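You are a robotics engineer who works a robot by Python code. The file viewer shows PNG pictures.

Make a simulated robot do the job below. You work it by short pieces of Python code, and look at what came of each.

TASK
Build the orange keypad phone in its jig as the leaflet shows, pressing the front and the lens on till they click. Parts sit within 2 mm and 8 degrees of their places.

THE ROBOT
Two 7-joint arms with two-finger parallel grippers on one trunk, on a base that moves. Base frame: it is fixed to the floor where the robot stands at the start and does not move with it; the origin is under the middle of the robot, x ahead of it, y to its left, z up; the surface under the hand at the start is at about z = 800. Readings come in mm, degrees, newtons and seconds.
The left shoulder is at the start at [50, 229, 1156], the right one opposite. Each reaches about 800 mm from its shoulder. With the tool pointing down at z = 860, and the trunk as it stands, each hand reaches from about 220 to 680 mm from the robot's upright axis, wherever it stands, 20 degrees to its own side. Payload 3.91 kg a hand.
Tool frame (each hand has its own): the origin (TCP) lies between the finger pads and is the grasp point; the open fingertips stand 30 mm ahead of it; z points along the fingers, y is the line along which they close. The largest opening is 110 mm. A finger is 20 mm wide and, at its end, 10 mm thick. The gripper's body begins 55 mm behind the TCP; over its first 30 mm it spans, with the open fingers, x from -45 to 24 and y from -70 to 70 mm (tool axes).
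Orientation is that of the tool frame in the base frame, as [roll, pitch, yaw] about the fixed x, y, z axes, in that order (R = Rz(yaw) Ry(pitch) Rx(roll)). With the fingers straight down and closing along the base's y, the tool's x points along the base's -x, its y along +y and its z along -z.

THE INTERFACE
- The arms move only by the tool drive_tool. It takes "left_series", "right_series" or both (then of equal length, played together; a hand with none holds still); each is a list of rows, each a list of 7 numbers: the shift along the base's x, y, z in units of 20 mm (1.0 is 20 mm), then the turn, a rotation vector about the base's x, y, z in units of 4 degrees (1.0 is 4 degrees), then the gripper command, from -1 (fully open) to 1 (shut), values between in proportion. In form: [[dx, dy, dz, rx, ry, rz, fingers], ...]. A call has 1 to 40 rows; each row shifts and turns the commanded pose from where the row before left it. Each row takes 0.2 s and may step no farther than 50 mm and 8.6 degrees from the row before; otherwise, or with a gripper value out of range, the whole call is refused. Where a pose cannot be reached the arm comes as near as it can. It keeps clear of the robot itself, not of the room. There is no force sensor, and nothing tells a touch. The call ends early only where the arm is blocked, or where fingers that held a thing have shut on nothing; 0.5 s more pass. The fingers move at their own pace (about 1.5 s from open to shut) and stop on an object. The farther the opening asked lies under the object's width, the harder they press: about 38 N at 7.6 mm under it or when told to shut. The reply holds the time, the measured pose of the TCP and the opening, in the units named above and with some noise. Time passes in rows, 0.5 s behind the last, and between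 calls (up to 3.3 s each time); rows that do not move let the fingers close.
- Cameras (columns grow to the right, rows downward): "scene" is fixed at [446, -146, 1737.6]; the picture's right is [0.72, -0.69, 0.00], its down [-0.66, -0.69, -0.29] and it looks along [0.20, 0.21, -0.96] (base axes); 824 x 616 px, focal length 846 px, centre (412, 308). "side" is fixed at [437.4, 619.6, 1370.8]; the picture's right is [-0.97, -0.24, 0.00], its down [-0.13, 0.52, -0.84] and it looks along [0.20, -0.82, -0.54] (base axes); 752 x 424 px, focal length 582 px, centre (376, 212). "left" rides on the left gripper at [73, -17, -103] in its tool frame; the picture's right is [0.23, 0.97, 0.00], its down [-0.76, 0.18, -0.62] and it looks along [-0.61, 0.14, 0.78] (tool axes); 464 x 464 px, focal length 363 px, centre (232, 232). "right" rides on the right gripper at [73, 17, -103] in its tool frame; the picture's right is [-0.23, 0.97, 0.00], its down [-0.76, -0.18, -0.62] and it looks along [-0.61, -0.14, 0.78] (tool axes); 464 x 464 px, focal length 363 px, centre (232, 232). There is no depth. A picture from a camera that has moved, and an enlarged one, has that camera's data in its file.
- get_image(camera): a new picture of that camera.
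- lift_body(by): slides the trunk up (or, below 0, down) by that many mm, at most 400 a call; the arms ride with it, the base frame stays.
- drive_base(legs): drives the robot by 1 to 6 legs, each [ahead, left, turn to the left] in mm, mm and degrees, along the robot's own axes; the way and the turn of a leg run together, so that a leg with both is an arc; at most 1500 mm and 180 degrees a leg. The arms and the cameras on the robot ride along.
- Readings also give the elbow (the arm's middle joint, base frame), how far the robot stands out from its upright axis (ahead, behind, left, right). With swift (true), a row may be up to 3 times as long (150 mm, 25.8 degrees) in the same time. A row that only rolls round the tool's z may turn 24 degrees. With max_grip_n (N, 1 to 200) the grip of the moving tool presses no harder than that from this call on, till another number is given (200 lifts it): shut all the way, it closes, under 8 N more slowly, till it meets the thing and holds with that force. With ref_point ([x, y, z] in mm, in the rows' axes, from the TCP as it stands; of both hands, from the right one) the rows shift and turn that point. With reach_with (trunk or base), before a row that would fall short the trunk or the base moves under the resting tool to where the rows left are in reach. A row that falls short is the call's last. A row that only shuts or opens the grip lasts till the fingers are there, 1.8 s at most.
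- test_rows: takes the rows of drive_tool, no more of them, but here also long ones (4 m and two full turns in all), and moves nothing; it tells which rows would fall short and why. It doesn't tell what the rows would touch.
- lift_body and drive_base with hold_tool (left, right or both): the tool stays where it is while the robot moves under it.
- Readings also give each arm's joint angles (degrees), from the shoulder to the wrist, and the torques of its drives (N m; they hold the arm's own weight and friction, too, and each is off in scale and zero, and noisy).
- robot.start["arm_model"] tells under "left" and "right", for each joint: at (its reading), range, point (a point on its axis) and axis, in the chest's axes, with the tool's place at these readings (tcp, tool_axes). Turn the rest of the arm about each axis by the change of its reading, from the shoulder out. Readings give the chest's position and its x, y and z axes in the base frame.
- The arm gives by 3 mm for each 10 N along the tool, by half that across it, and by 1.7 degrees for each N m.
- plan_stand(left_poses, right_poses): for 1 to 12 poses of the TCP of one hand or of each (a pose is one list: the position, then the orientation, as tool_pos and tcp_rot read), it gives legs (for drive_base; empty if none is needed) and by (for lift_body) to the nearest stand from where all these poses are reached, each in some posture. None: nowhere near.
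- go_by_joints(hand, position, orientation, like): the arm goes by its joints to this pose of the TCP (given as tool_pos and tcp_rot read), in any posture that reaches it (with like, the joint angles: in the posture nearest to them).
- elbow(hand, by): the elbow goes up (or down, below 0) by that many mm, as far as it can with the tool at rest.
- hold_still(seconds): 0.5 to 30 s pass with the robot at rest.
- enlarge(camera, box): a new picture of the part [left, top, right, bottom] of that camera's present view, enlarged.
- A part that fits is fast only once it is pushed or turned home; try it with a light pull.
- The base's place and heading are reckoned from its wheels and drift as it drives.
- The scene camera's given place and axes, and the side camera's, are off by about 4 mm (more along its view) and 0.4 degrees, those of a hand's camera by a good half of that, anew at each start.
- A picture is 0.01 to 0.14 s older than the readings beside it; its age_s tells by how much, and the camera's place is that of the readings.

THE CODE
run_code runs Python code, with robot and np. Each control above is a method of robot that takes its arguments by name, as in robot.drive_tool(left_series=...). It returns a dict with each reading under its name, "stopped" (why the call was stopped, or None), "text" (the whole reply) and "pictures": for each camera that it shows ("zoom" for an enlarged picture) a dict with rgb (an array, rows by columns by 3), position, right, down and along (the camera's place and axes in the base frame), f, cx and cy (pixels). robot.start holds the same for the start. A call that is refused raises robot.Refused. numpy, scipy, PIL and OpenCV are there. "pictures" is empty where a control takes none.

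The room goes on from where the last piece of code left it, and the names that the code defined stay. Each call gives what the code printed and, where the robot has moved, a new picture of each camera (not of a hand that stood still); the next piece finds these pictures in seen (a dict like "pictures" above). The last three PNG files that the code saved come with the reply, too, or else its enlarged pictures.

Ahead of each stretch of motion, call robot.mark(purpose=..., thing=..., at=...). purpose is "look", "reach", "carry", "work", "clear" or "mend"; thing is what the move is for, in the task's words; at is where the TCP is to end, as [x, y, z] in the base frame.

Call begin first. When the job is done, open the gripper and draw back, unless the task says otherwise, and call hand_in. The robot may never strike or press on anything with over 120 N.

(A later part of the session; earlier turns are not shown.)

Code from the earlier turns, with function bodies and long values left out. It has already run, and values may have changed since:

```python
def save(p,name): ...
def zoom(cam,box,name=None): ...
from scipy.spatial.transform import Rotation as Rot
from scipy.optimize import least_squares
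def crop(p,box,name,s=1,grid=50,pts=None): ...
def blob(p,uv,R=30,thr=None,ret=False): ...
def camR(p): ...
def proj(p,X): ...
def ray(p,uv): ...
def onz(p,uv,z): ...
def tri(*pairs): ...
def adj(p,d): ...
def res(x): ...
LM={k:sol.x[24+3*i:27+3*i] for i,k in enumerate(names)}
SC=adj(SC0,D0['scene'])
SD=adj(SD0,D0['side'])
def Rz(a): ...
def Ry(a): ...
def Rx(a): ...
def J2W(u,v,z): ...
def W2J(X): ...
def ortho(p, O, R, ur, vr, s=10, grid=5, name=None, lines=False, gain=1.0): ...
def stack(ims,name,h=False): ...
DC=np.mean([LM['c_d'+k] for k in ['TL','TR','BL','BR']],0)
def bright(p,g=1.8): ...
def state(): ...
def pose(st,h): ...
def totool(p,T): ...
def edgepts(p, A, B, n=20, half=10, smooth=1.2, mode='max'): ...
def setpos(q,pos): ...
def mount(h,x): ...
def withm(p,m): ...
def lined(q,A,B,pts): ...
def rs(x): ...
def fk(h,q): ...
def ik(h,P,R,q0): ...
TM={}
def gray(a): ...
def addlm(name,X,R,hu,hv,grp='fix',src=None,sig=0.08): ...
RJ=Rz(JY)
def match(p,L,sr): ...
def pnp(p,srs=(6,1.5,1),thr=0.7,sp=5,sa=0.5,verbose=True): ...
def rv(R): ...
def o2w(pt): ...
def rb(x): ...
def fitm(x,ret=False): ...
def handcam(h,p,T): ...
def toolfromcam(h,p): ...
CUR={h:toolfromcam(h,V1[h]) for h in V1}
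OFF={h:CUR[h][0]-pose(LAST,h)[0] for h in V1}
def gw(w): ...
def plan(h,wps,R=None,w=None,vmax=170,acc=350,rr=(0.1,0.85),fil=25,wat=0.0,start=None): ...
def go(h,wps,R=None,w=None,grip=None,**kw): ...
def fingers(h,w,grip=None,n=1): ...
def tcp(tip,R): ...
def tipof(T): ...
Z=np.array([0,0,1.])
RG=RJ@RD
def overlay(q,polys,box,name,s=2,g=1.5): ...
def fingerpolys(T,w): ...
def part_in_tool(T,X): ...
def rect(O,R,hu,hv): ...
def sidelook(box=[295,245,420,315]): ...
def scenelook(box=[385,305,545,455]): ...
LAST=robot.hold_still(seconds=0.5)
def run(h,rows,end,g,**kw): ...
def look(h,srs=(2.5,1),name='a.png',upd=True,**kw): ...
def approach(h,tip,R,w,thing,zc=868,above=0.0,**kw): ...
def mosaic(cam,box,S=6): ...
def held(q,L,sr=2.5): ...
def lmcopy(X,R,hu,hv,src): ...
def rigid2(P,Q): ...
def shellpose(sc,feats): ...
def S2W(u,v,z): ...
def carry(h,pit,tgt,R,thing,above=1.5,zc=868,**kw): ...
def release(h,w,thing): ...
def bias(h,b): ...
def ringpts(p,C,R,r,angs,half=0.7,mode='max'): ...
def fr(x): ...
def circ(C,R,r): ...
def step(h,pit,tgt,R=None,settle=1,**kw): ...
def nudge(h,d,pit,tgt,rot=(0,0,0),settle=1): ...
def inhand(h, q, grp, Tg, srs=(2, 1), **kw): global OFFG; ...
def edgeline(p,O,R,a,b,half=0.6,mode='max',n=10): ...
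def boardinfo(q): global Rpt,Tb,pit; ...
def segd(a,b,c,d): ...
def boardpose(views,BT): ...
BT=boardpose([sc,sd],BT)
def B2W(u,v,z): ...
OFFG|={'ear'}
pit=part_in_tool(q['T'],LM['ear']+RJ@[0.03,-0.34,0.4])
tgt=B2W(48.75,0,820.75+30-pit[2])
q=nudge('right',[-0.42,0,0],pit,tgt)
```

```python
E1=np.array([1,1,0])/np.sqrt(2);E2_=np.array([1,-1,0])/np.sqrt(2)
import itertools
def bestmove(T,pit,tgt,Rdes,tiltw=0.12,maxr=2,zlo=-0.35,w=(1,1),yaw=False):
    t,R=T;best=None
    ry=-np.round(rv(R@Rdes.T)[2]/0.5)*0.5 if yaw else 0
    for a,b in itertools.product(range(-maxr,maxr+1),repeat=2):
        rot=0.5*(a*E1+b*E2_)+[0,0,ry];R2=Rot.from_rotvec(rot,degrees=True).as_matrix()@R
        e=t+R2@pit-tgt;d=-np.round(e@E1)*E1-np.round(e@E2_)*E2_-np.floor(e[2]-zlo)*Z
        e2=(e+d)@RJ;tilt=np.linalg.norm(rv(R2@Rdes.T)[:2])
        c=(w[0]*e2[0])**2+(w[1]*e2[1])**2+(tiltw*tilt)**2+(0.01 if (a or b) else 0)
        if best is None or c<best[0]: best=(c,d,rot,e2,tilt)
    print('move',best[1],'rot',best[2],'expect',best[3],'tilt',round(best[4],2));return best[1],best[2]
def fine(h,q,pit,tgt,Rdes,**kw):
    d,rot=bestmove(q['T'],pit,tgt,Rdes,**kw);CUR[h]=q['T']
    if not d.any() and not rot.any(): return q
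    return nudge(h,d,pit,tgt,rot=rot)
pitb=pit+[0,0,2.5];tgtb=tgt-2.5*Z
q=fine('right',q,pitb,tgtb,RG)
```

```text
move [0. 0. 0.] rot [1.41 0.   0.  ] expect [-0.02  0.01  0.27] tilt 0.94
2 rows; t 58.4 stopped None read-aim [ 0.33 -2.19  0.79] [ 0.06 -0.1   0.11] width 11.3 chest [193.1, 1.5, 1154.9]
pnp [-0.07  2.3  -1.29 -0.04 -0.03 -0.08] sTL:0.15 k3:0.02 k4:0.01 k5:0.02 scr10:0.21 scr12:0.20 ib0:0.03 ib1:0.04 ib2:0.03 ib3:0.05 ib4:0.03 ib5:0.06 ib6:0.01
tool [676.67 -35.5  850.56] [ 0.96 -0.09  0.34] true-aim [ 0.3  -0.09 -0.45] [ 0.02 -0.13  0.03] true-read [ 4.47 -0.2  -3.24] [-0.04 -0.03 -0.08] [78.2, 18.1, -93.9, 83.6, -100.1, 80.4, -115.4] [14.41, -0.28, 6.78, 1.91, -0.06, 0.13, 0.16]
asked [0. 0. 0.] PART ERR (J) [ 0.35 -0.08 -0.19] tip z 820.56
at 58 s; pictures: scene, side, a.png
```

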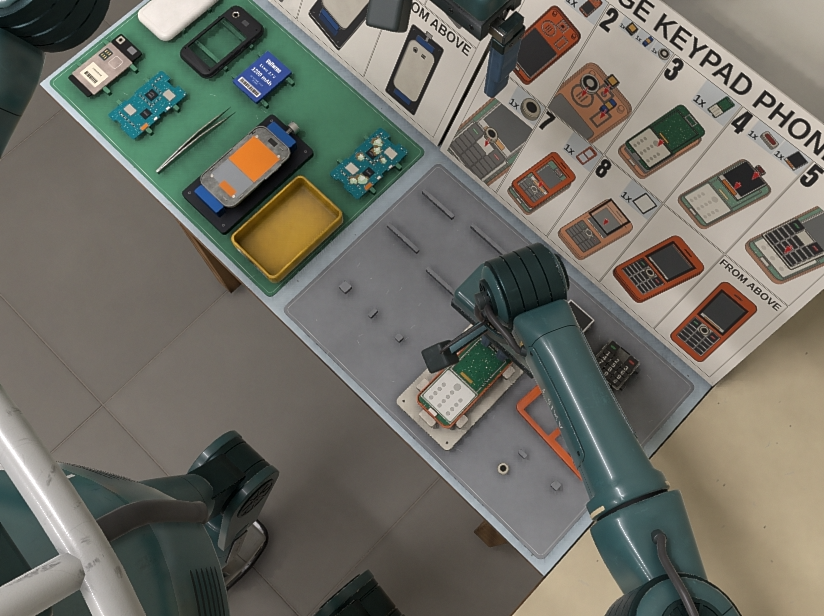

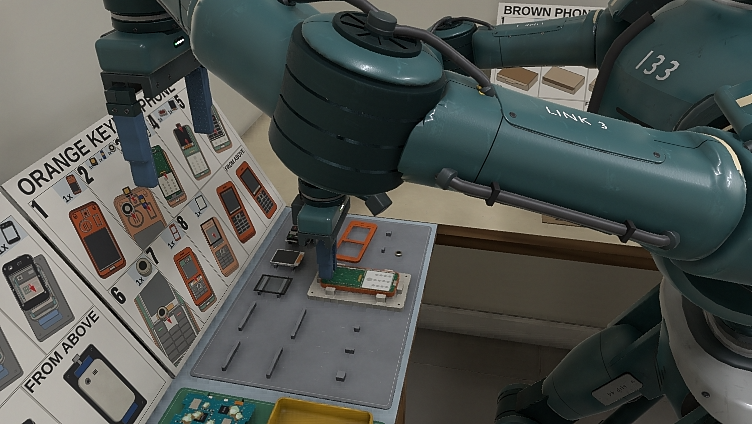

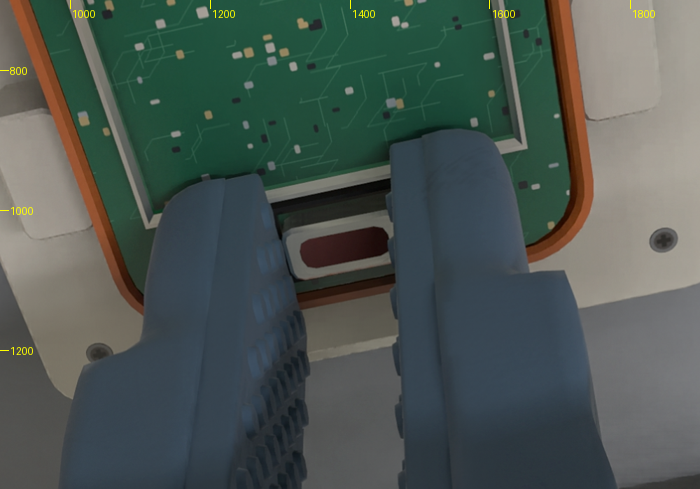

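```python
q=release('right',17,'earpiece')
pl=[(rect(B2W(48.75,0,821.6),RJ,1.72,4.55),(0,255,255)),(rect(B2W(48.75,0,820),RJ,4.5,7.5),(0,255,0))]
overlay(q,pl,[1200,900,1600,1200],'a.png',s=2.5,g=1.8)
```

```text
1 rows; t 59.0 stopped None read-aim [ 0.1  -2.05  0.97] [0.04 0.03 0.08] width 17.7 chest [193.1, 1.7, 1154.9]
pnp [-0.05  3.32 -1.03 -0.17 -0.01 -0.25] sTL:0.60 k3:0.08 k4:0.00 k5:0.07 dispBL:0.42 scr10:0.52 scr12:0.71 ib0:0.11 ib1:0.06 ib2:0.14 ib3:0.19 ib6:0.10
tool [676.5  -34.83 850.82] [ 0.83 -0.07  0.17] true-aim [ 0.01  0.62 -0.01] [-0.13  0.03 -0.16] true-read [ 4.4   0.37 -2.98] [-0.17 -0.01 -0.25] [78.2, 18.1, -93.9, 83.6, -100.1, 80.4, -115.4] [14.32, -0.65, 6.29, 1.39, -0.14, 0.15, 0.1]
at 59 s; pictures: scene, right, side, a.png
```

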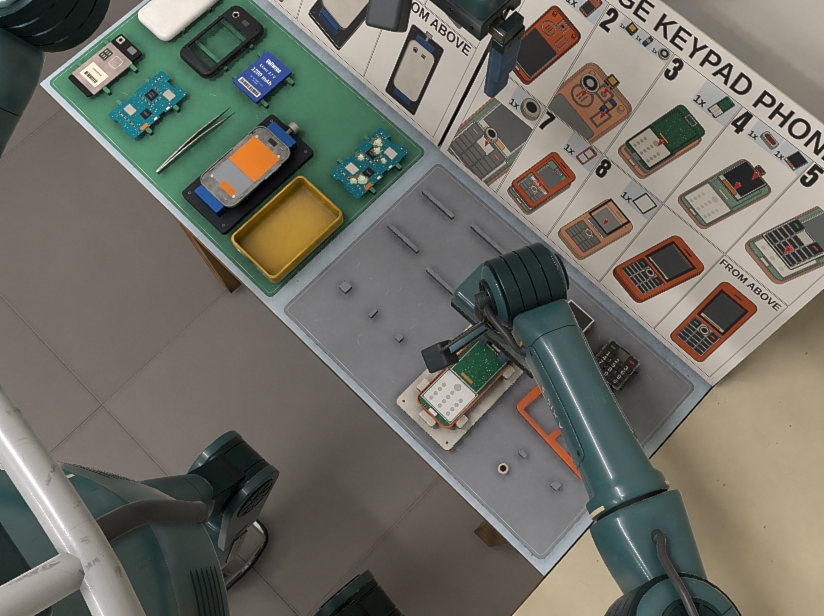

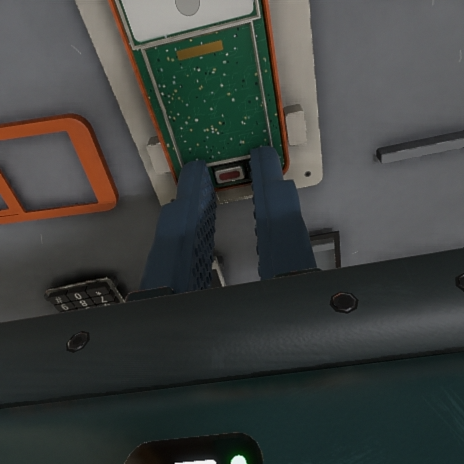

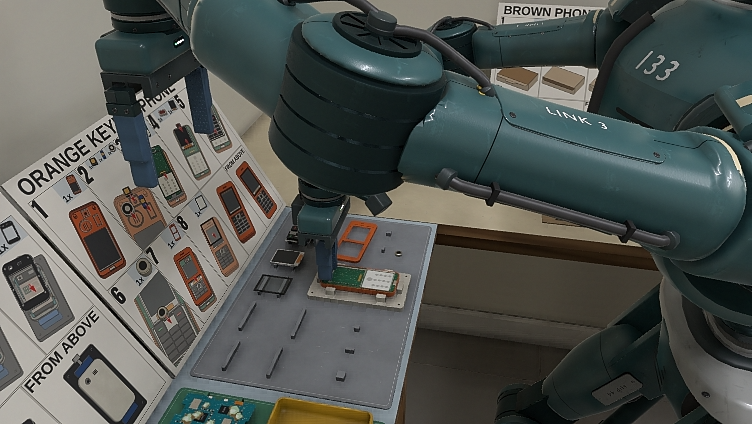

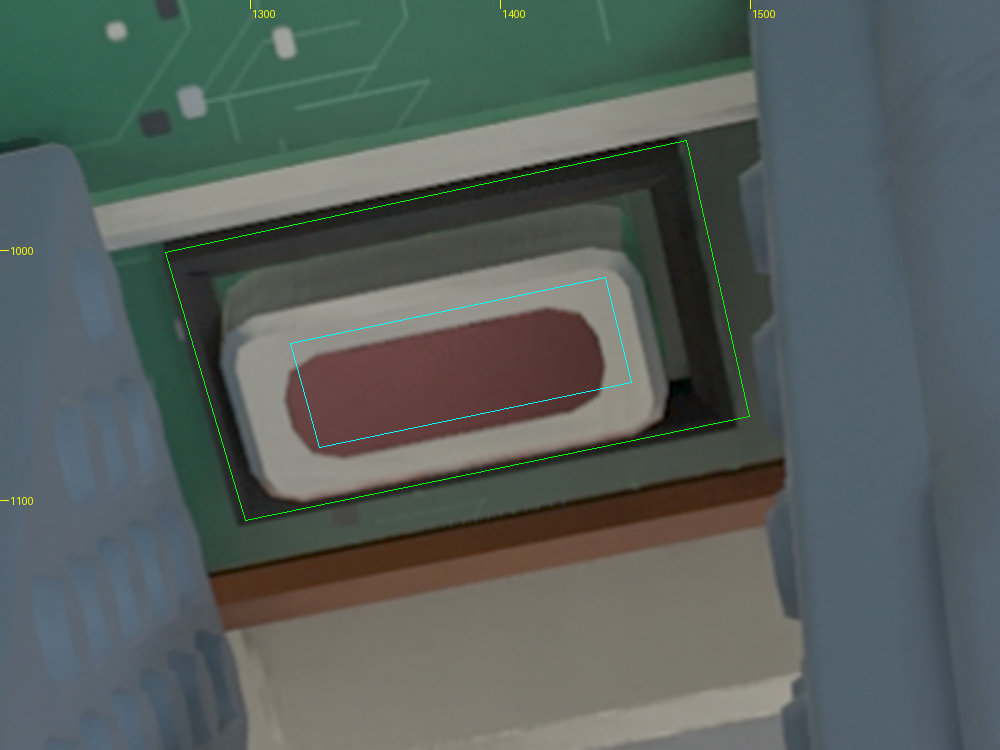

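```python
OFFG|={'boardin'}
CUR['right']=(np.array([676.45,-35.45,850.9]),Rot.from_rotvec([0.95,0,0.33],degrees=True).as_matrix()@RG)
OFF['right']=np.array([4.3,-1.2,-3.0])
DCC=DC+RJ@[-2.82,0,0];tipG=DCC-1.35*Z
bias('right',[0.4,-0.2,0])
q=approach('right',tipG,RG,46,'display',zc=868)
sd=sidelook();BT=boardpose([sd],BT)
Le2=dict(TM['ear']);Le2['X']=B2W(48.75,0,821.62);print(match(sd,Le2,2))
stack([ortho(sd,B2W(48.75,0,821.62),BT[1],(-10,10),(-12,16),s=24,grid=2,gain=1.4),ortho(SD,LM['ear'],RJ,(-10,10),(-12,16),s=24,grid=2,gain=1.4),crop(sd,[100,100,330,280],None,s=3.5)],'b.png',h=True)
```

```text
9 rows; t 61.0 stopped None read-aim [-1.55 -0.07  0.23] [ 0.3   0.01 -0.28] width 45.7 chest [193.1, 1.6, 1154.9]
pnp [ 0.76  0.28 -0.56 -0.04  0.09  0.14] kR:0.06 k0:0.02 k1:0.02 k2:0.02 k3:0.02 k4:0.02 k5:0.03 dispTL:0.04 dispTR:0.10 dispBL:0.04 dispBR:0.05 scr15:0.03 scr23:0.02
tool [757.12 -72.   836.83] [ 0.26  0.1  -0.14] true-aim [-0.93  0.33 -0.44] [ 0.26  0.1  -0.14] true-read [ 4.92 -0.8  -3.67] [-0.04  0.09  0.14] [77.7, 13.7, -92.9, 60.9, -97.5, 79.0, -133.4] [15.62, -0.74, 6.01, 1.51, -0.15, 0.06, 0.13]
TIP ERR (tool-ish J) [-0.96  0.5  -0.44]
board 21 [  0.1   -0.7  818.56] [ 0.03 -0.12 -0.3 ]
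(array([ 0.29, -0.24,  0.  ]), np.float32(0.96407914), array([201.64, 161.12]))
at 61 s; pictures: scene, right, side, a.png, b.png
```

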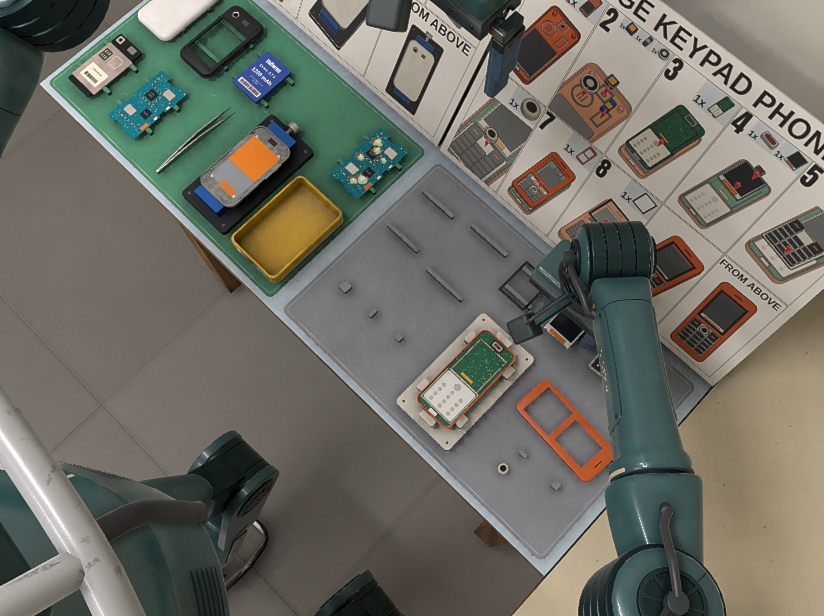

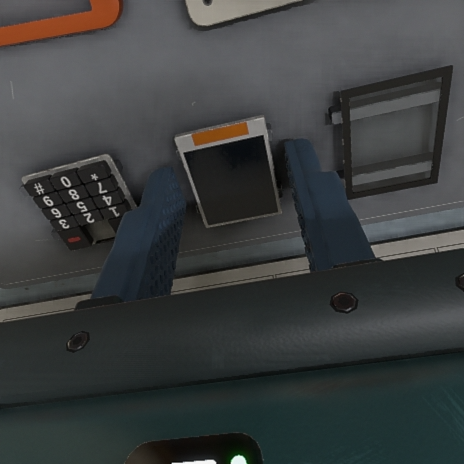

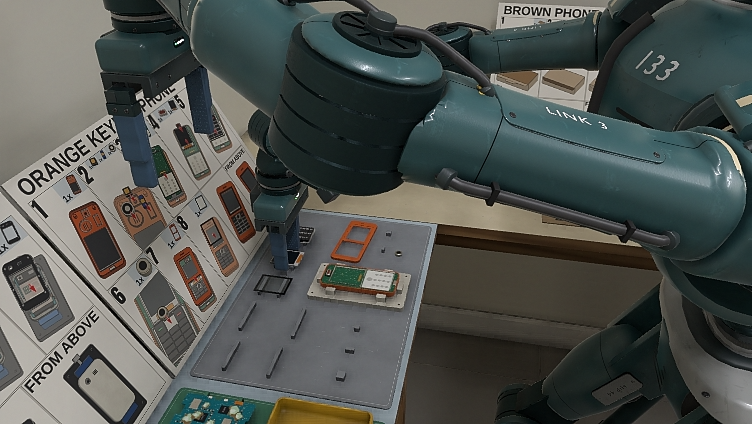

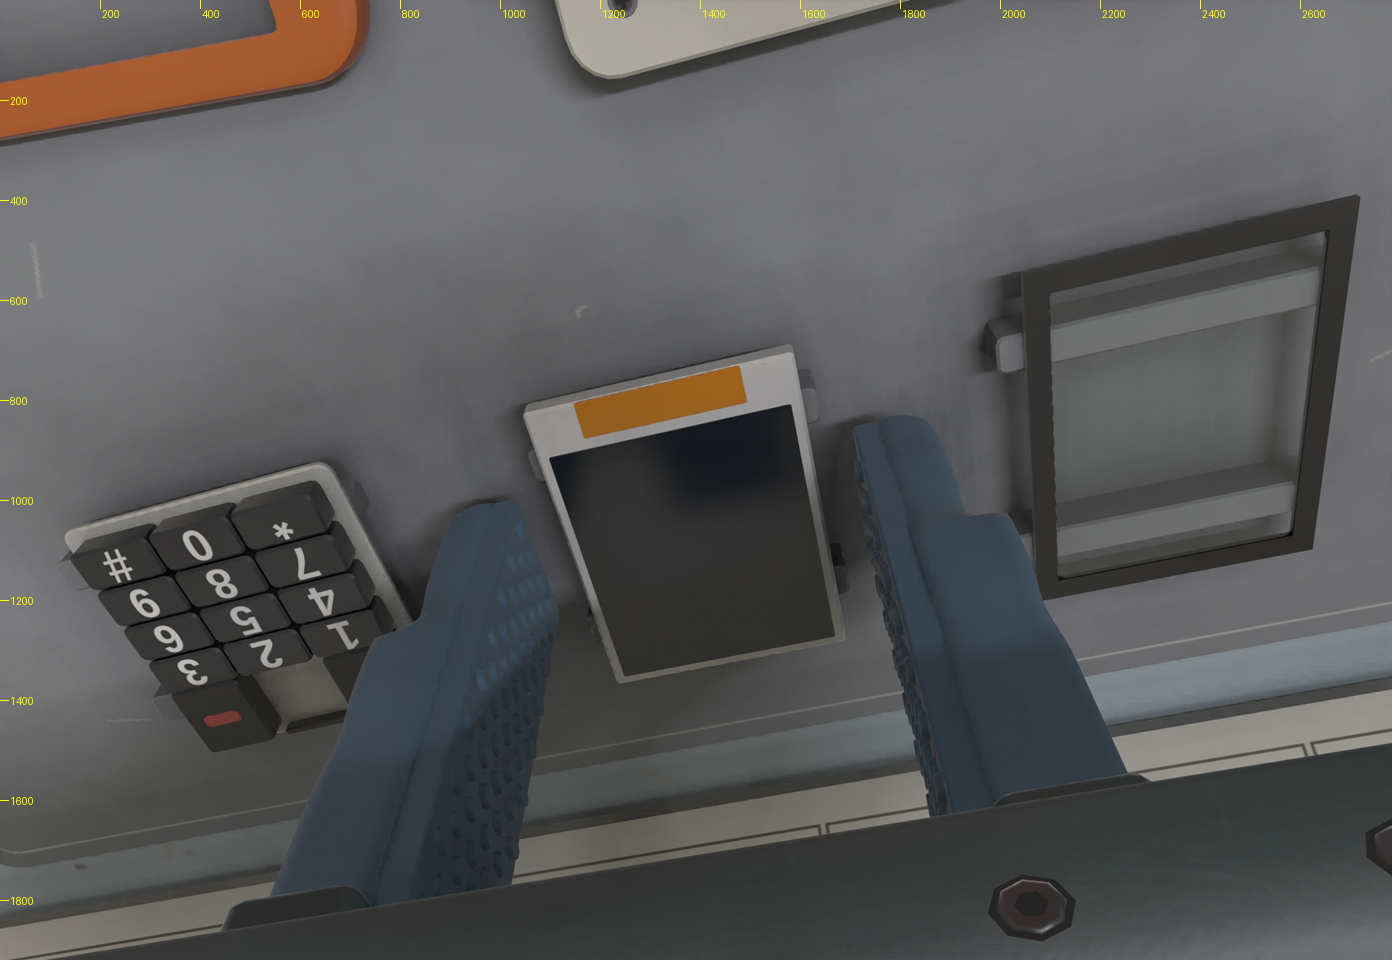

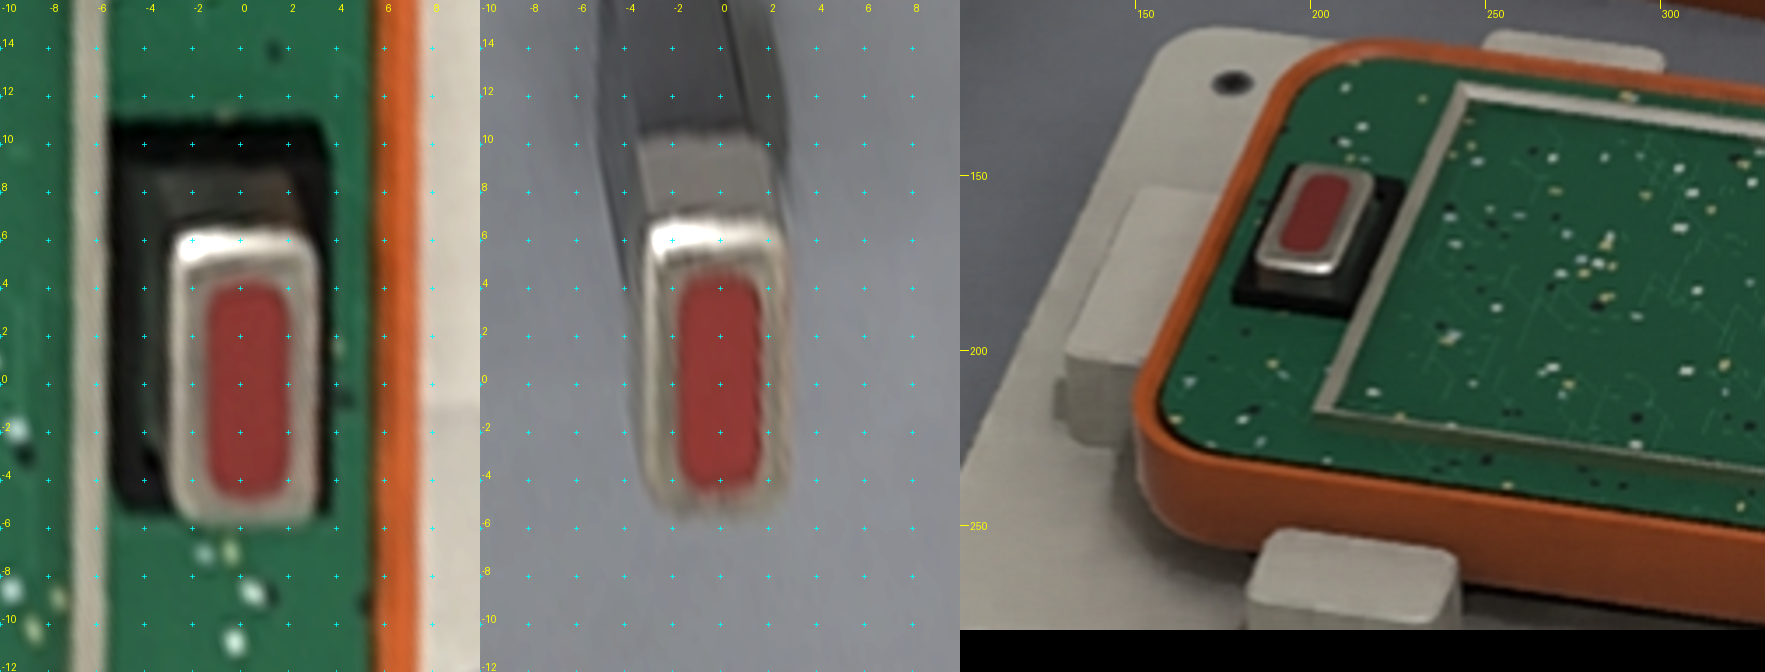

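```python
sc=scenelook();BT=boardpose([sc,sd],BT)
Le2['X']=B2W(48.75,0,821.62);a,b=match(sc,Le2,2),match(sd,Le2,2);X=tri((sc,a[2]),(sd,b[2]))[0];print('earpiece',(X-BT[0])@BT[1])
def linefit(views,O,R,segs,half=0.8,its=2,sp=3,sa=3,verbose=True):
    # fit a rigid pose to straight edges: segs=[(A,B,mode,view indices)]
    for it in range(its):
        OBS=[]
        for A,B,mode,vi in segs:
            A=np.array(A,float);B=np.array(B,float)
            for i in vi:
                p=views[i];a,b=O+R@A,O+R@B;t=(b-a)/np.linalg.norm(b-a);nn=np.cross(R[:,2],t);c=(a+b)/2
                hp=np.linalg.norm(proj(p,c+(half if it==0 else min(half,0.45))*nn)-proj(p,c))
                OBS.append((p,A,B,edgepts(p,proj(p,a),proj(p,b),n=8,half=max(2,round(hp)),smooth=0.8,mode=mode)))
        def f(d):
            R2=Rot.from_rotvec(d[3:],degrees=True).as_matrix()@R
            return np.concatenate([lined(p,O+d[:3]+R2@A,O+d[:3]+R2@B,pts)/0.5 for p,A,B,pts in OBS]+[d[:3]/sp,d[3:]/sa])
        s=least_squares(f,np.zeros(6),loss='soft_l1');s=least_squares(f,s.x,loss='cauchy');d=s.x;O=O+d[:3];R=Rot.from_rotvec(d[3:],degrees=True).as_matrix()@R
    if verbose: print('edge residual px',np.median(s.fun[:-6].reshape(-1,8),1)*0.5)
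    return O,R
def rectsegs(u0,u1,v0,v1,z,vi,mode='max',m=1.5):
    return [((u0+m,v0,z),(u1-m,v0,z),mode,vi),((u1,v0+m,z),(u1,v1-m,z),mode,vi),((u1-m,v1,z),(u0+m,v1,z),mode,vi),((u0,v1-m,z),(u0,v0+m,z),mode,vi)]
def measrect(p,O,R,u0,u1,v0,v1,half=0.6,m=1.5):
    e=[np.median(edgeline(p,O,R,a[:2],b[:2],half),0) for a,b,_,_ in rectsegs(u0,u1,v0,v1,0,0,m=m)];return np.array([e[3][0],e[1][0],e[0][1],e[2][1]])
q0=q
db=measrect(q0,DCC,RJ,-16.15,21.8,-16.55,16.55);do=measrect(q0,DCC,RJ,-22.9,-17.7,-11,11,m=1,half=0.4);print(db,do,measrect(SC,DCC,RJ,-16.15,21.8,-16.55,16.55),measrect(SC,DCC,RJ,-23.1,23.05,-18.05,18.05))
OFFG|={'disp'};OFFG-={'boardin'}
fingers('right',0,grip=7)
q=look('right',name=None,upd=False)
s2=scenelook([500,280,637,382]);d2=sidelook([230,225,355,295])
DSEG=rectsegs(*db,0,[0])+[((do[1],-10,0),(do[1],10,0),'max',[0,1,2]),((db[0],-14,0),(db[0],14,0),'max',[1,2]),((-22,do[2],0),(-18.5,do[2],0),'max',[0,1,2]),((-22,do[3],0),(-18.5,do[3],0),'max',[0,1,2])]
O,R=linefit([q,s2,d2],DCC+RJ@[0.1,0.5,0],RJ,DSEG,half=0.7);print((O-DCC)@RJ,rv(RJ.T@R))
pit=part_in_tool(q['T'],O);Rpt=q['T'][1].T@R;print(pit)
```

```text
board 43 [  0.07  -0.53 818.69] [ 0.02 -0.06 -0.35]
earpiece [49.07 -0.26  2.97]
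[-16.2   21.94 -16.51  16.64] [-22.87 -17.7  -11.02  11.13] [-16.2   21.9  -16.46  16.64] [-22.83  23.08 -18.14  18.19]
1 rows; t 62.6 stopped None read-aim [-1.01 -0.33  0.58] [ 0.04 -0.09 -0.14] width 35.3 chest [193.1, 1.6, 1154.9]
pnp [ 0.68  0.21 -0.63 -0.    0.03  0.13] kR:0.07 k0:0.00 k1:0.01 k2:0.02 k3:0.01 k4:0.01 k5:0.02 scr15:0.00 scr18:0.03 scr23:0.04
tool [756.96 -72.02 836.83] [ 0.3   0.04 -0.15] true-aim [-0.35  0.05 -0.09] [ 0.03 -0.06 -0.01] true-read [ 4.96 -0.82 -3.67] [-0.    0.03  0.13] [77.7, 13.7, -92.9, 61.0, -97.6, 79.0, -133.3] [16.17, -0.38, 6.01, 1.21, -0.1, 0.17, 0.15]
edge residual px [ 0.    0.   -0.13  0.02  0.11 -0.23 -0.25  0.01 -0.01 -0.01 -0.23 -0.04  0.14 -0.22  0.14]
[-0.14  0.43  0.18] [ 0.34  0.03 -0.04]
[-0.95 -0.06 28.03]
at 63 s; pictures: scene, right, side, a.png
```

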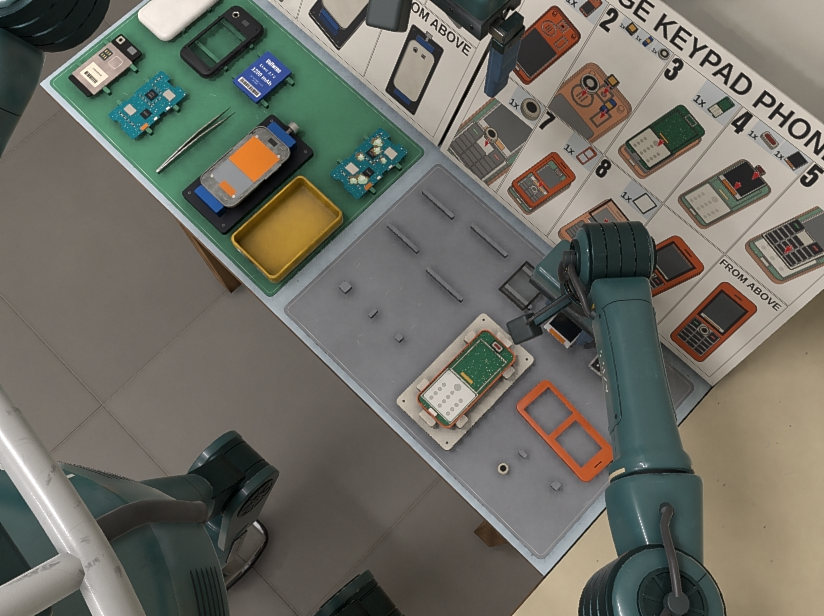

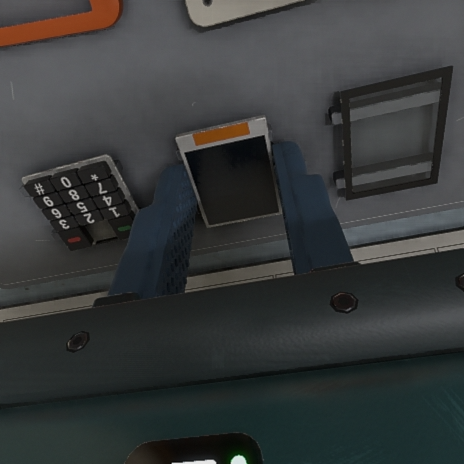

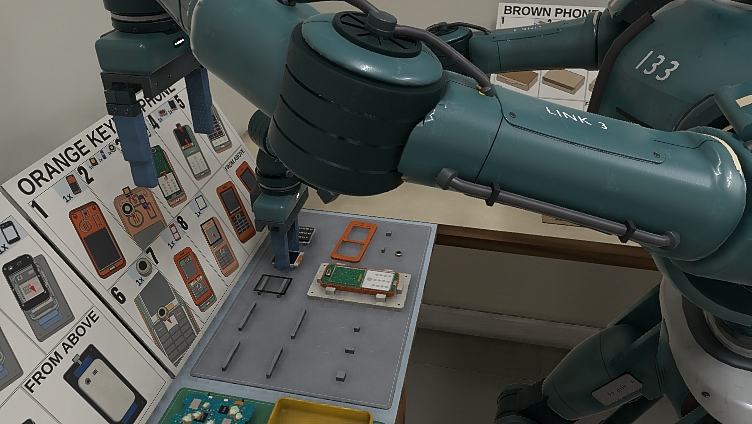

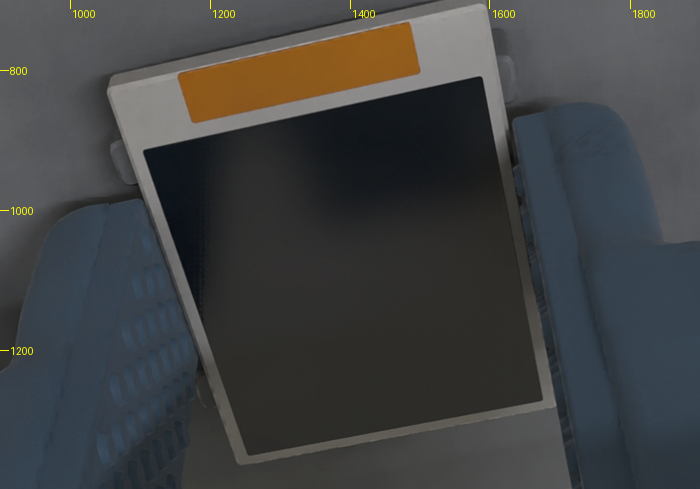

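```python
def carry(h,pit,tgt,R,thing,above=1.5,zc=868,**kw):
    aim=tgt-R@pit;c=CUR[h][0]
    rows,end,g=plan(h,[np.r_[c[:2],max(zc,c[2]+1)],np.r_[aim[:2],zc],aim+above*Z],R,**{**dict(fil=12,vmax=120),**kw})
    rows+=[[0,0,0,0,0,0,g]]*2
    tx=robot.test_rows(**{h+'_series':rows})['text']
    assert 'every row' in tx,tx
    robot.mark(purpose='carry',thing=thing,at=[float(v) for v in aim-OFF[h]])
    run(h,rows,end,g)
    q=look(h);T=q['T'];print('PART ERR (J)',(T[0]+T[1]@pit-tgt)@RJ,'tip z',tipof(T)[2].round(2));return q
CUR['right']=q['T']
tgt=B2W(19.25,-0.07,821.0+30-pit[2])
q=carry('right',pit,tgt,Rz(-0.5)@CUR['right'][1],'display',above=2.0,zc=868)
T=q['T'];sd=sidelook()
O,R=linefit([q,sd,sd],T[0]+T[1]@pit,T[1]@Rpt,DSEG,half=0.6);print('display err',(O-tgt)@RJ,rv(BT[1].T@R),part_in_tool(T,O))
```

```text
12 rows; t 65.1 stopped None read-aim [-0.58  0.74 -1.1 ] [ 0.01 -0.13 -0.03] width 35.4 chest [193.1, 1.6, 1154.9]
pnp [-0.54 -0.52  0.52 -0.05 -0.01 -0.01] sTR:0.33 scr0:0.03 scr1:0.07 scr12:0.08 scr13:0.08 id00:0.03 id01:0.04 id10:0.02 id11:0.01 id12:0.00 id20:0.02 id21:0.02 id22:0.00 id30:0.00 id31:0.01 id32:0.02 idome:0.02 ib7:0.10
tool [644.67 -36.83 852.45] [ 0.25 -0.1  -0.69] true-aim [-1.11  0.11 -0.55] [-0.05 -0.14 -0.05] true-read [ 3.77 -1.83 -2.45] [-0.05 -0.01 -0.01] [78.2, 20.3, -94.7, 91.9, -101.5, 81.4, -108.2] [14.35, -0.41, 7.09, 1.59, -0.1, 0.1, 0.01]
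PART ERR (J) [-1.04  0.12  1.45] tip z 822.45
edge residual px [ 0.03 -0.01 -0.03 -0.01  0.01 -0.25 -0.25  0.    0.   -0.    0.01  0.01 -0.02 -0.   -0.  ]
display err [-1.01  0.11  1.38] [ 0.27 -0.11 -0.22] [-0.98 -0.07 28.1 ]
at 65 s; pictures: scene, right, side, a.png
```

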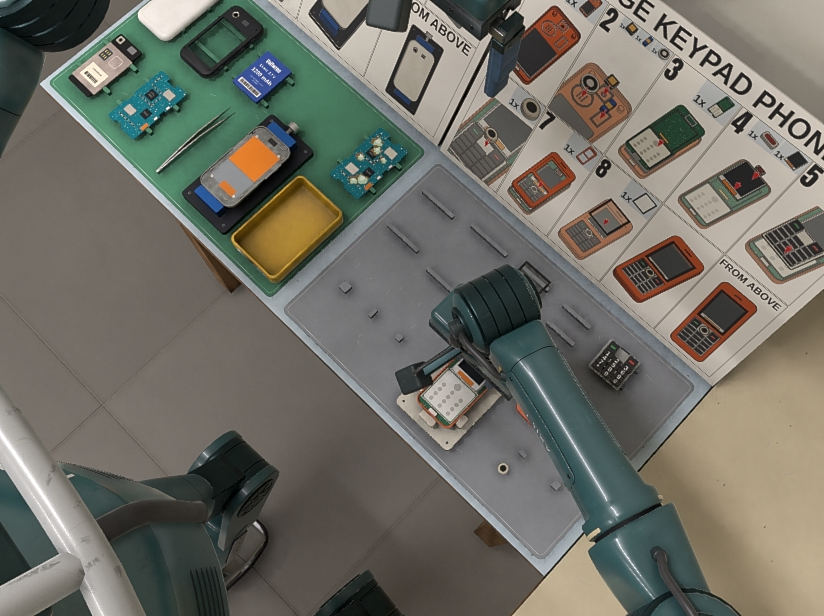

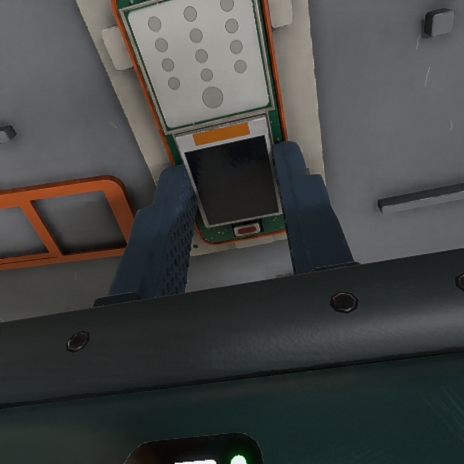

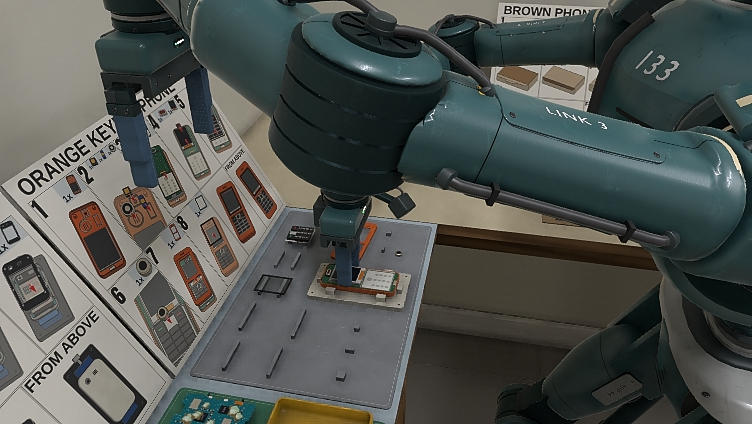

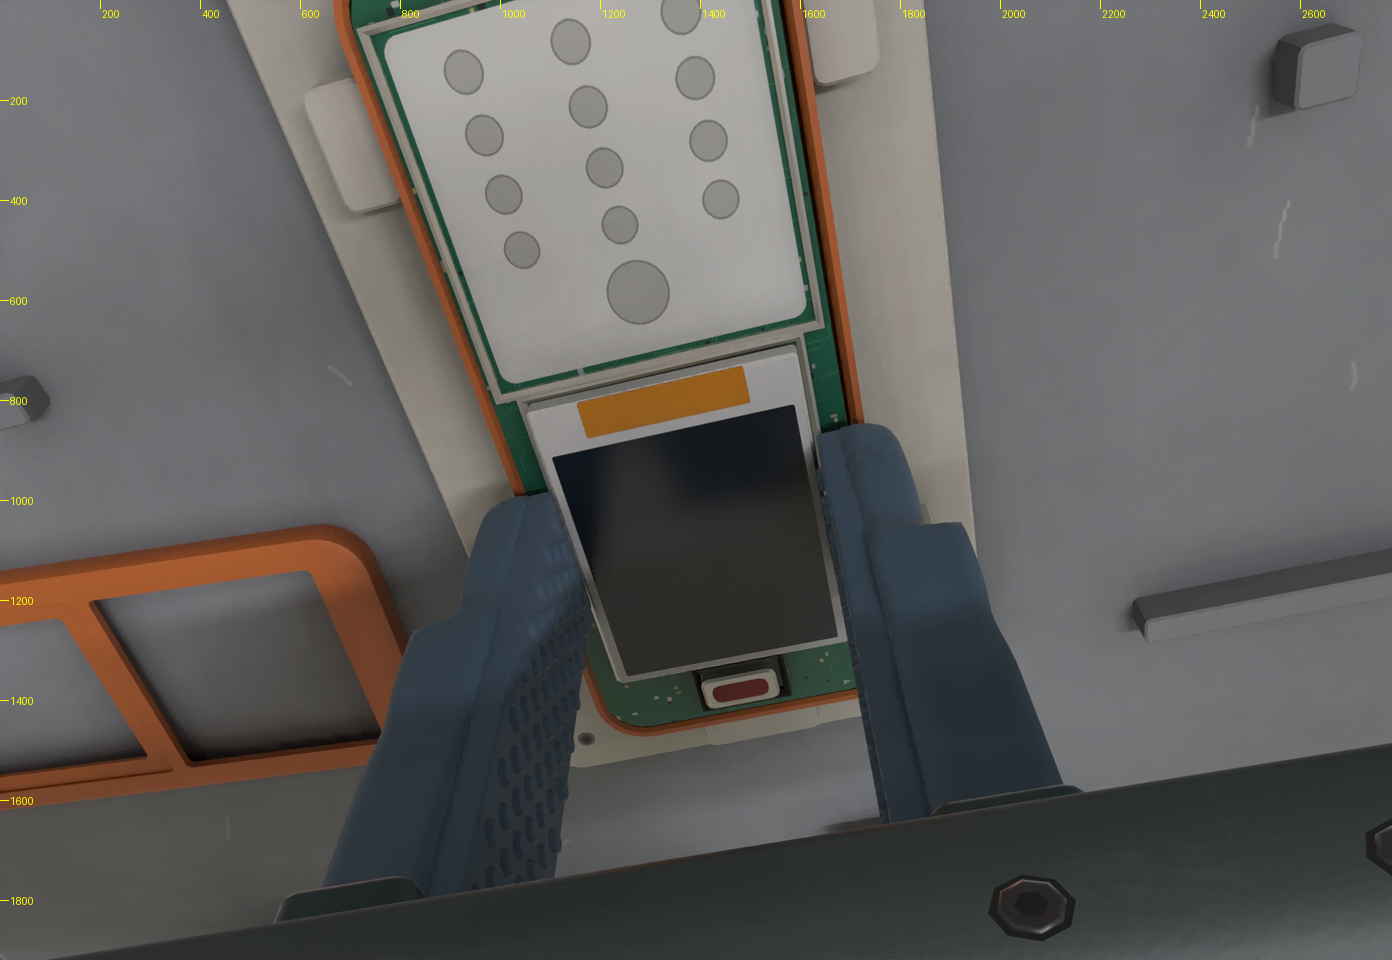

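```python
Rdes=BT[1]@Rpt.T
q=fine('right',q,pit,tgt,Rdes,tiltw=0.25)
```

```text
move [ 1.41  0.   -1.  ] rot [0.   0.71 0.  ] expect [0.03 0.08 0.44] tilt 0.72
2 rows; t 65.6 stopped None read-aim [2.82 0.13 0.75] [ 0.04 -0.2   0.01] width 35.4 chest [193.2, 1.7, 1154.9]
pnp [-1.28 -0.61 -0.39 -0.04  0.1   0.01] scr0:0.02 scr1:0.05 scr12:0.18 scr13:0.02 id00:0.02 id10:0.01 id11:0.01 id12:0.01 id20:0.00 id21:0.01 id22:0.01 id30:0.01 id31:0.00 id32:0.01 idome:0.02
tool [647.44 -37.37 851.69] [ 0.25  0.51 -0.67] true-aim [ 1.36 -0.54  0.25] [ 0.   -0.1   0.02] true-read [ 2.84 -1.87 -3.51] [-0.04  0.1   0.01] [78.1, 20.1, -94.5, 90.7, -100.8, 81.5, -109.2] [13.83, -0.48, 6.59, 2.15, -0.18, 0.05, 0.12]
asked [ 1.41  0.   -1.  ] PART ERR (J) [ 1.42 -0.5   0.68] tip z 821.69
at 66 s; pictures: scene, side, a.png
```

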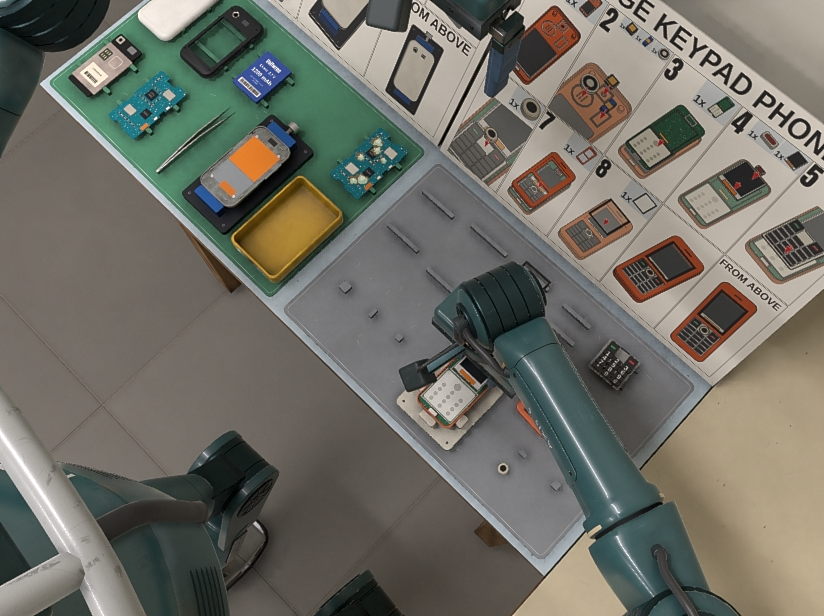

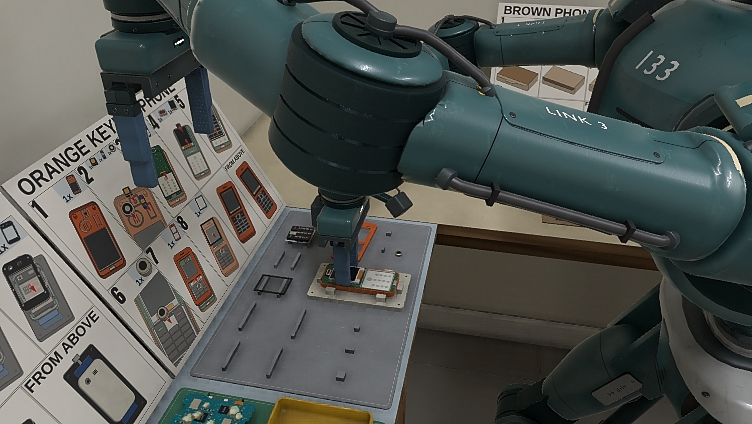

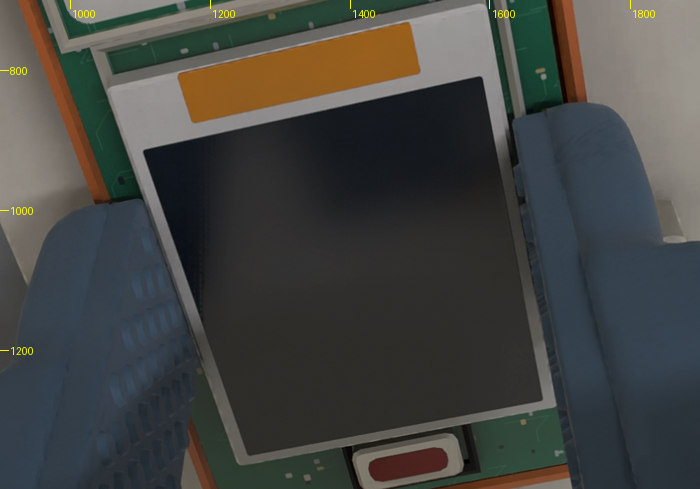

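```python
def settle(h,pit,tgt):
    global LAST
    LAST=robot.hold_still(seconds=0.5);q=look(h,name=None);T=q['T']
    print('PART ERR (J)',(T[0]+T[1]@pit-tgt)@RJ,'tip z',tipof(T)[2].round(2));return q
q=settle('right',pit,tgt)
```

```text
pnp [-1.24 -0.66 -0.36 -0.04  0.14  0.  ] sTR:0.32 scr0:0.03 scr1:0.09 scr12:0.11 scr13:0.05 id00:0.03 id10:0.01 id11:0.01 id12:0.01 id20:0.01 id21:0.01 id22:0.01 id30:0.01 id31:0.00 id32:0.01 idome:0.01
tool [647.21 -37.44 851.57] [ 0.24  0.55 -0.68] true-aim [ 0.15 -0.22 -0.05] [-0.01  0.04 -0.  ] true-read [ 2.81 -1.94 -3.53] [-0.04  0.14  0.  ] [78.1, 20.1, -94.6, 90.7, -100.8, 81.5, -109.2] [14.04, -0.4, 6.88, 1.53, -0.04, 0.14, 0.07]
PART ERR (J) [ 1.16 -0.56  0.56] tip z 821.57
at 66 s; pictures: scene, side, a.png
```

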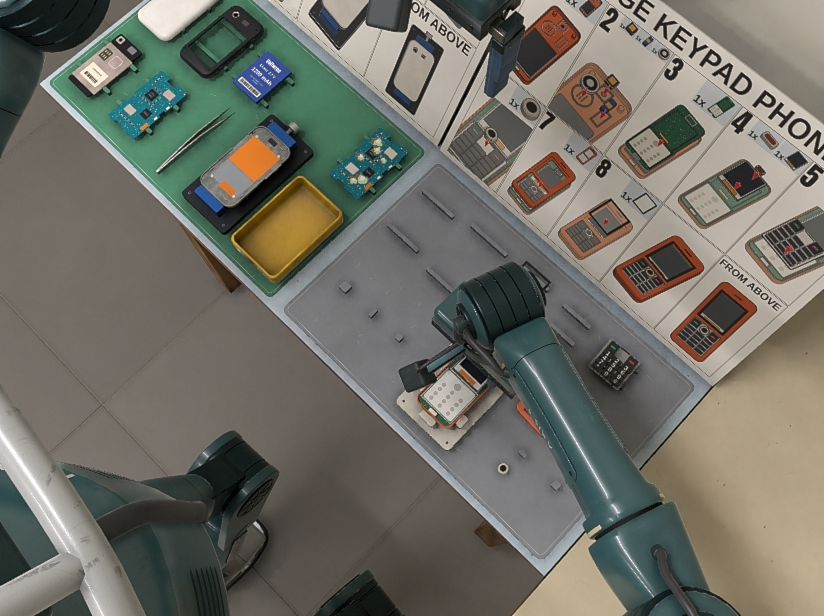

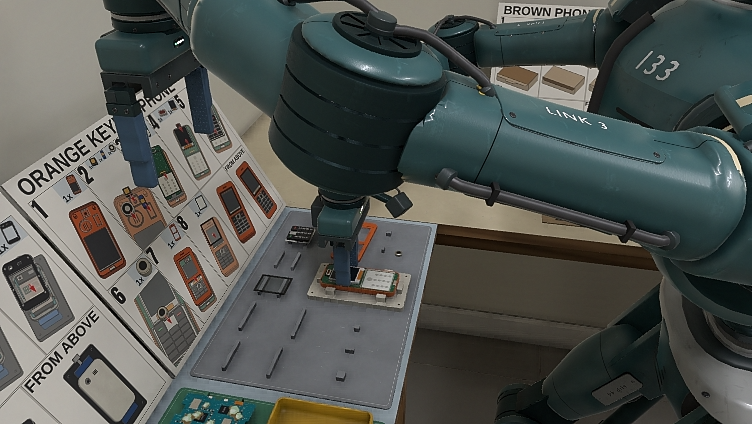

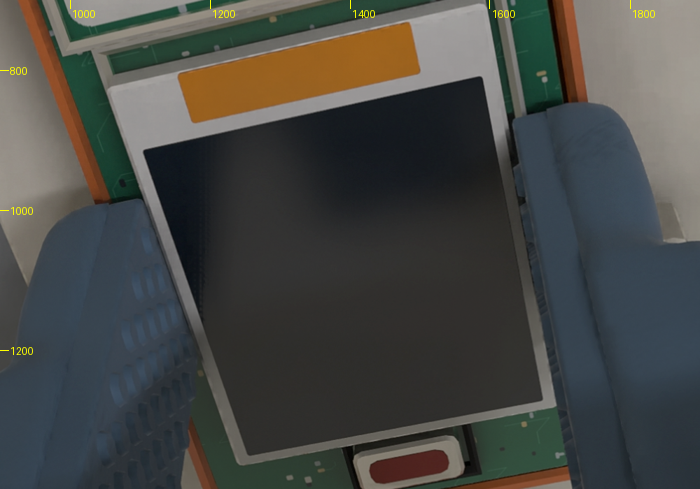

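```python
CUR['right']=q['T']
q=nudge('right',[-1.0,0.5,-0.3],pit,tgt,settle=2)
```

```text
3 rows; t 66.8 stopped None read-aim [-0.41 -0.86  1.23] [ 0.04 -0.14 -0.  ] width 35.4 chest [193.1, 1.6, 1154.9]
pnp [ 0.77  0.95 -0.89 -0.02  0.06  0.02] scr0:0.03 scr1:0.08 scr12:0.12 scr13:0.04 id00:0.02 id10:0.01 id11:0.01 id12:0.01 id20:0.01 id21:0.01 id22:0.01 id30:0.01 id31:0.01 id32:0.01 idome:0.01
tool [646.46 -36.87 851.54] [ 0.26  0.47 -0.66] true-aim [0.25 0.07 0.27] [ 0.02 -0.08  0.01] true-read [ 4.96 -0.27 -3.96] [-0.02  0.06  0.02] [78.1, 20.0, -94.6, 90.8, -100.8, 81.5, -109.0] [13.48, -1.24, 6.93, 1.87, -0.17, 0.13, 0.07]
asked [-1.   0.5 -0.3] PART ERR (J) [0.47 0.04 0.53] tip z 821.54
at 67 s; pictures: scene, side, a.png
```

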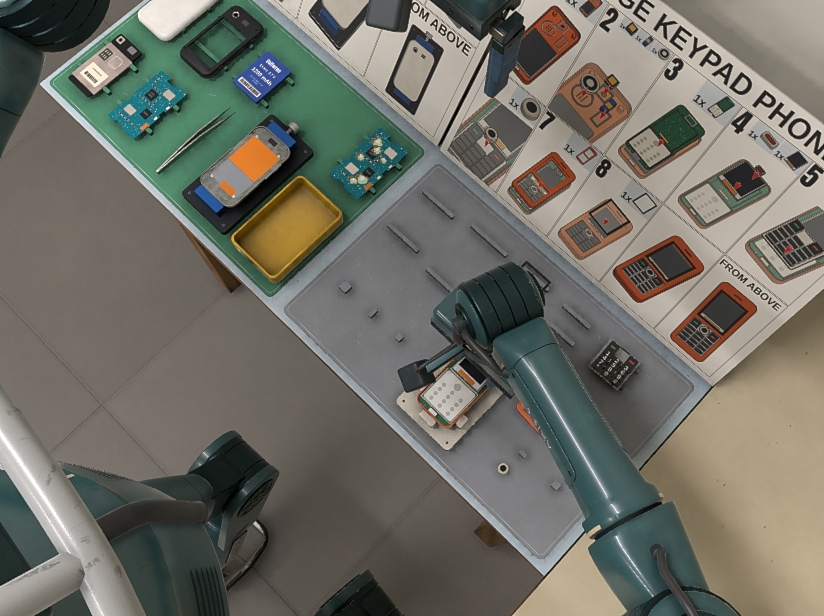

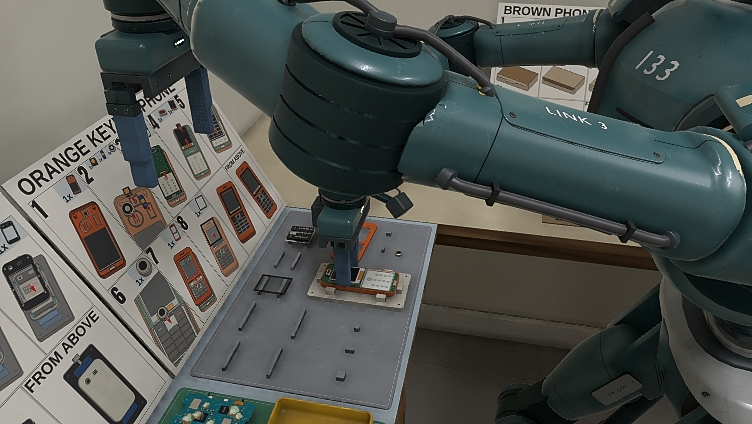

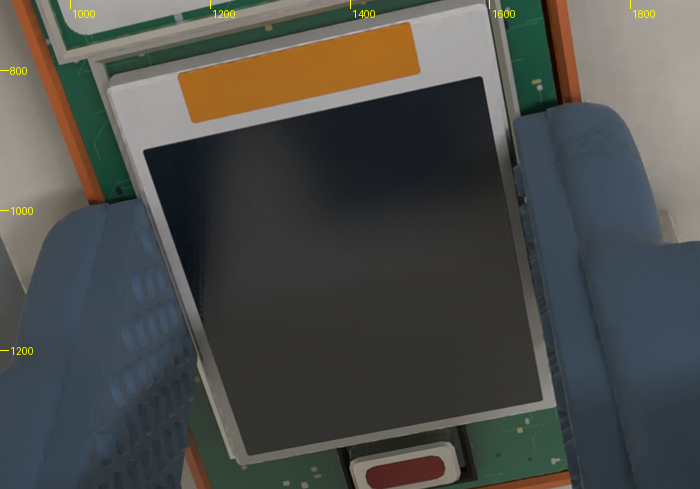

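```python
q=release('right',41,'display')
sd=sidelook()
O,R=linefit([q,sd,sd],B2W(19.6,0,821.65),BT[1],DSEG,half=0.8);print('display on board',(O-BT[0])@BT[1],rv(BT[1].T@R))
crop(sd,[100,60,500,300],'b.png',s=2.5)
```

```text
1 rows; t 67.4 stopped None read-aim [-0.58 -0.81  1.05] [ 0.02 -0.06 -0.02] width 41.5 chest [193.1, 1.6, 1154.9]
pnp [ 0.79  0.91 -0.91 -0.02  0.09  0.03] sTR:0.02 scr0:0.01 scr1:0.06 scr12:0.11 scr13:0.05 id00:0.02 id10:0.00 id11:0.01 id12:0.01 id20:0.01 id21:0.01 id22:0.01 id30:0.02 id31:0.01 id32:0.01 idome:0.02 ib7:0.02 ib8:0.00
tool [646.42 -36.79 851.48] [ 0.27  0.5  -0.66] true-aim [0.04 0.1  0.02] [0.01 0.03 0.01] true-read [ 4.92 -0.29 -4.02] [-0.02  0.09  0.03] [78.1, 20.0, -94.6, 90.8, -100.8, 81.5, -109.0] [14.04, -1.16, 6.88, 1.53, -0.13, 0.17, 0.1]
edge residual px [-0.02 -0.01 -0.22  0.04 -0.03 -0.01 -0.01  0.24  0.24  0.02  0.03  0.03  0.01  0.06  0.06]
display on board [19.19  0.04  2.97] [ 0.13  0.01 -0.29]
at 67 s; pictures: scene, right, side, a.png, b.png
```

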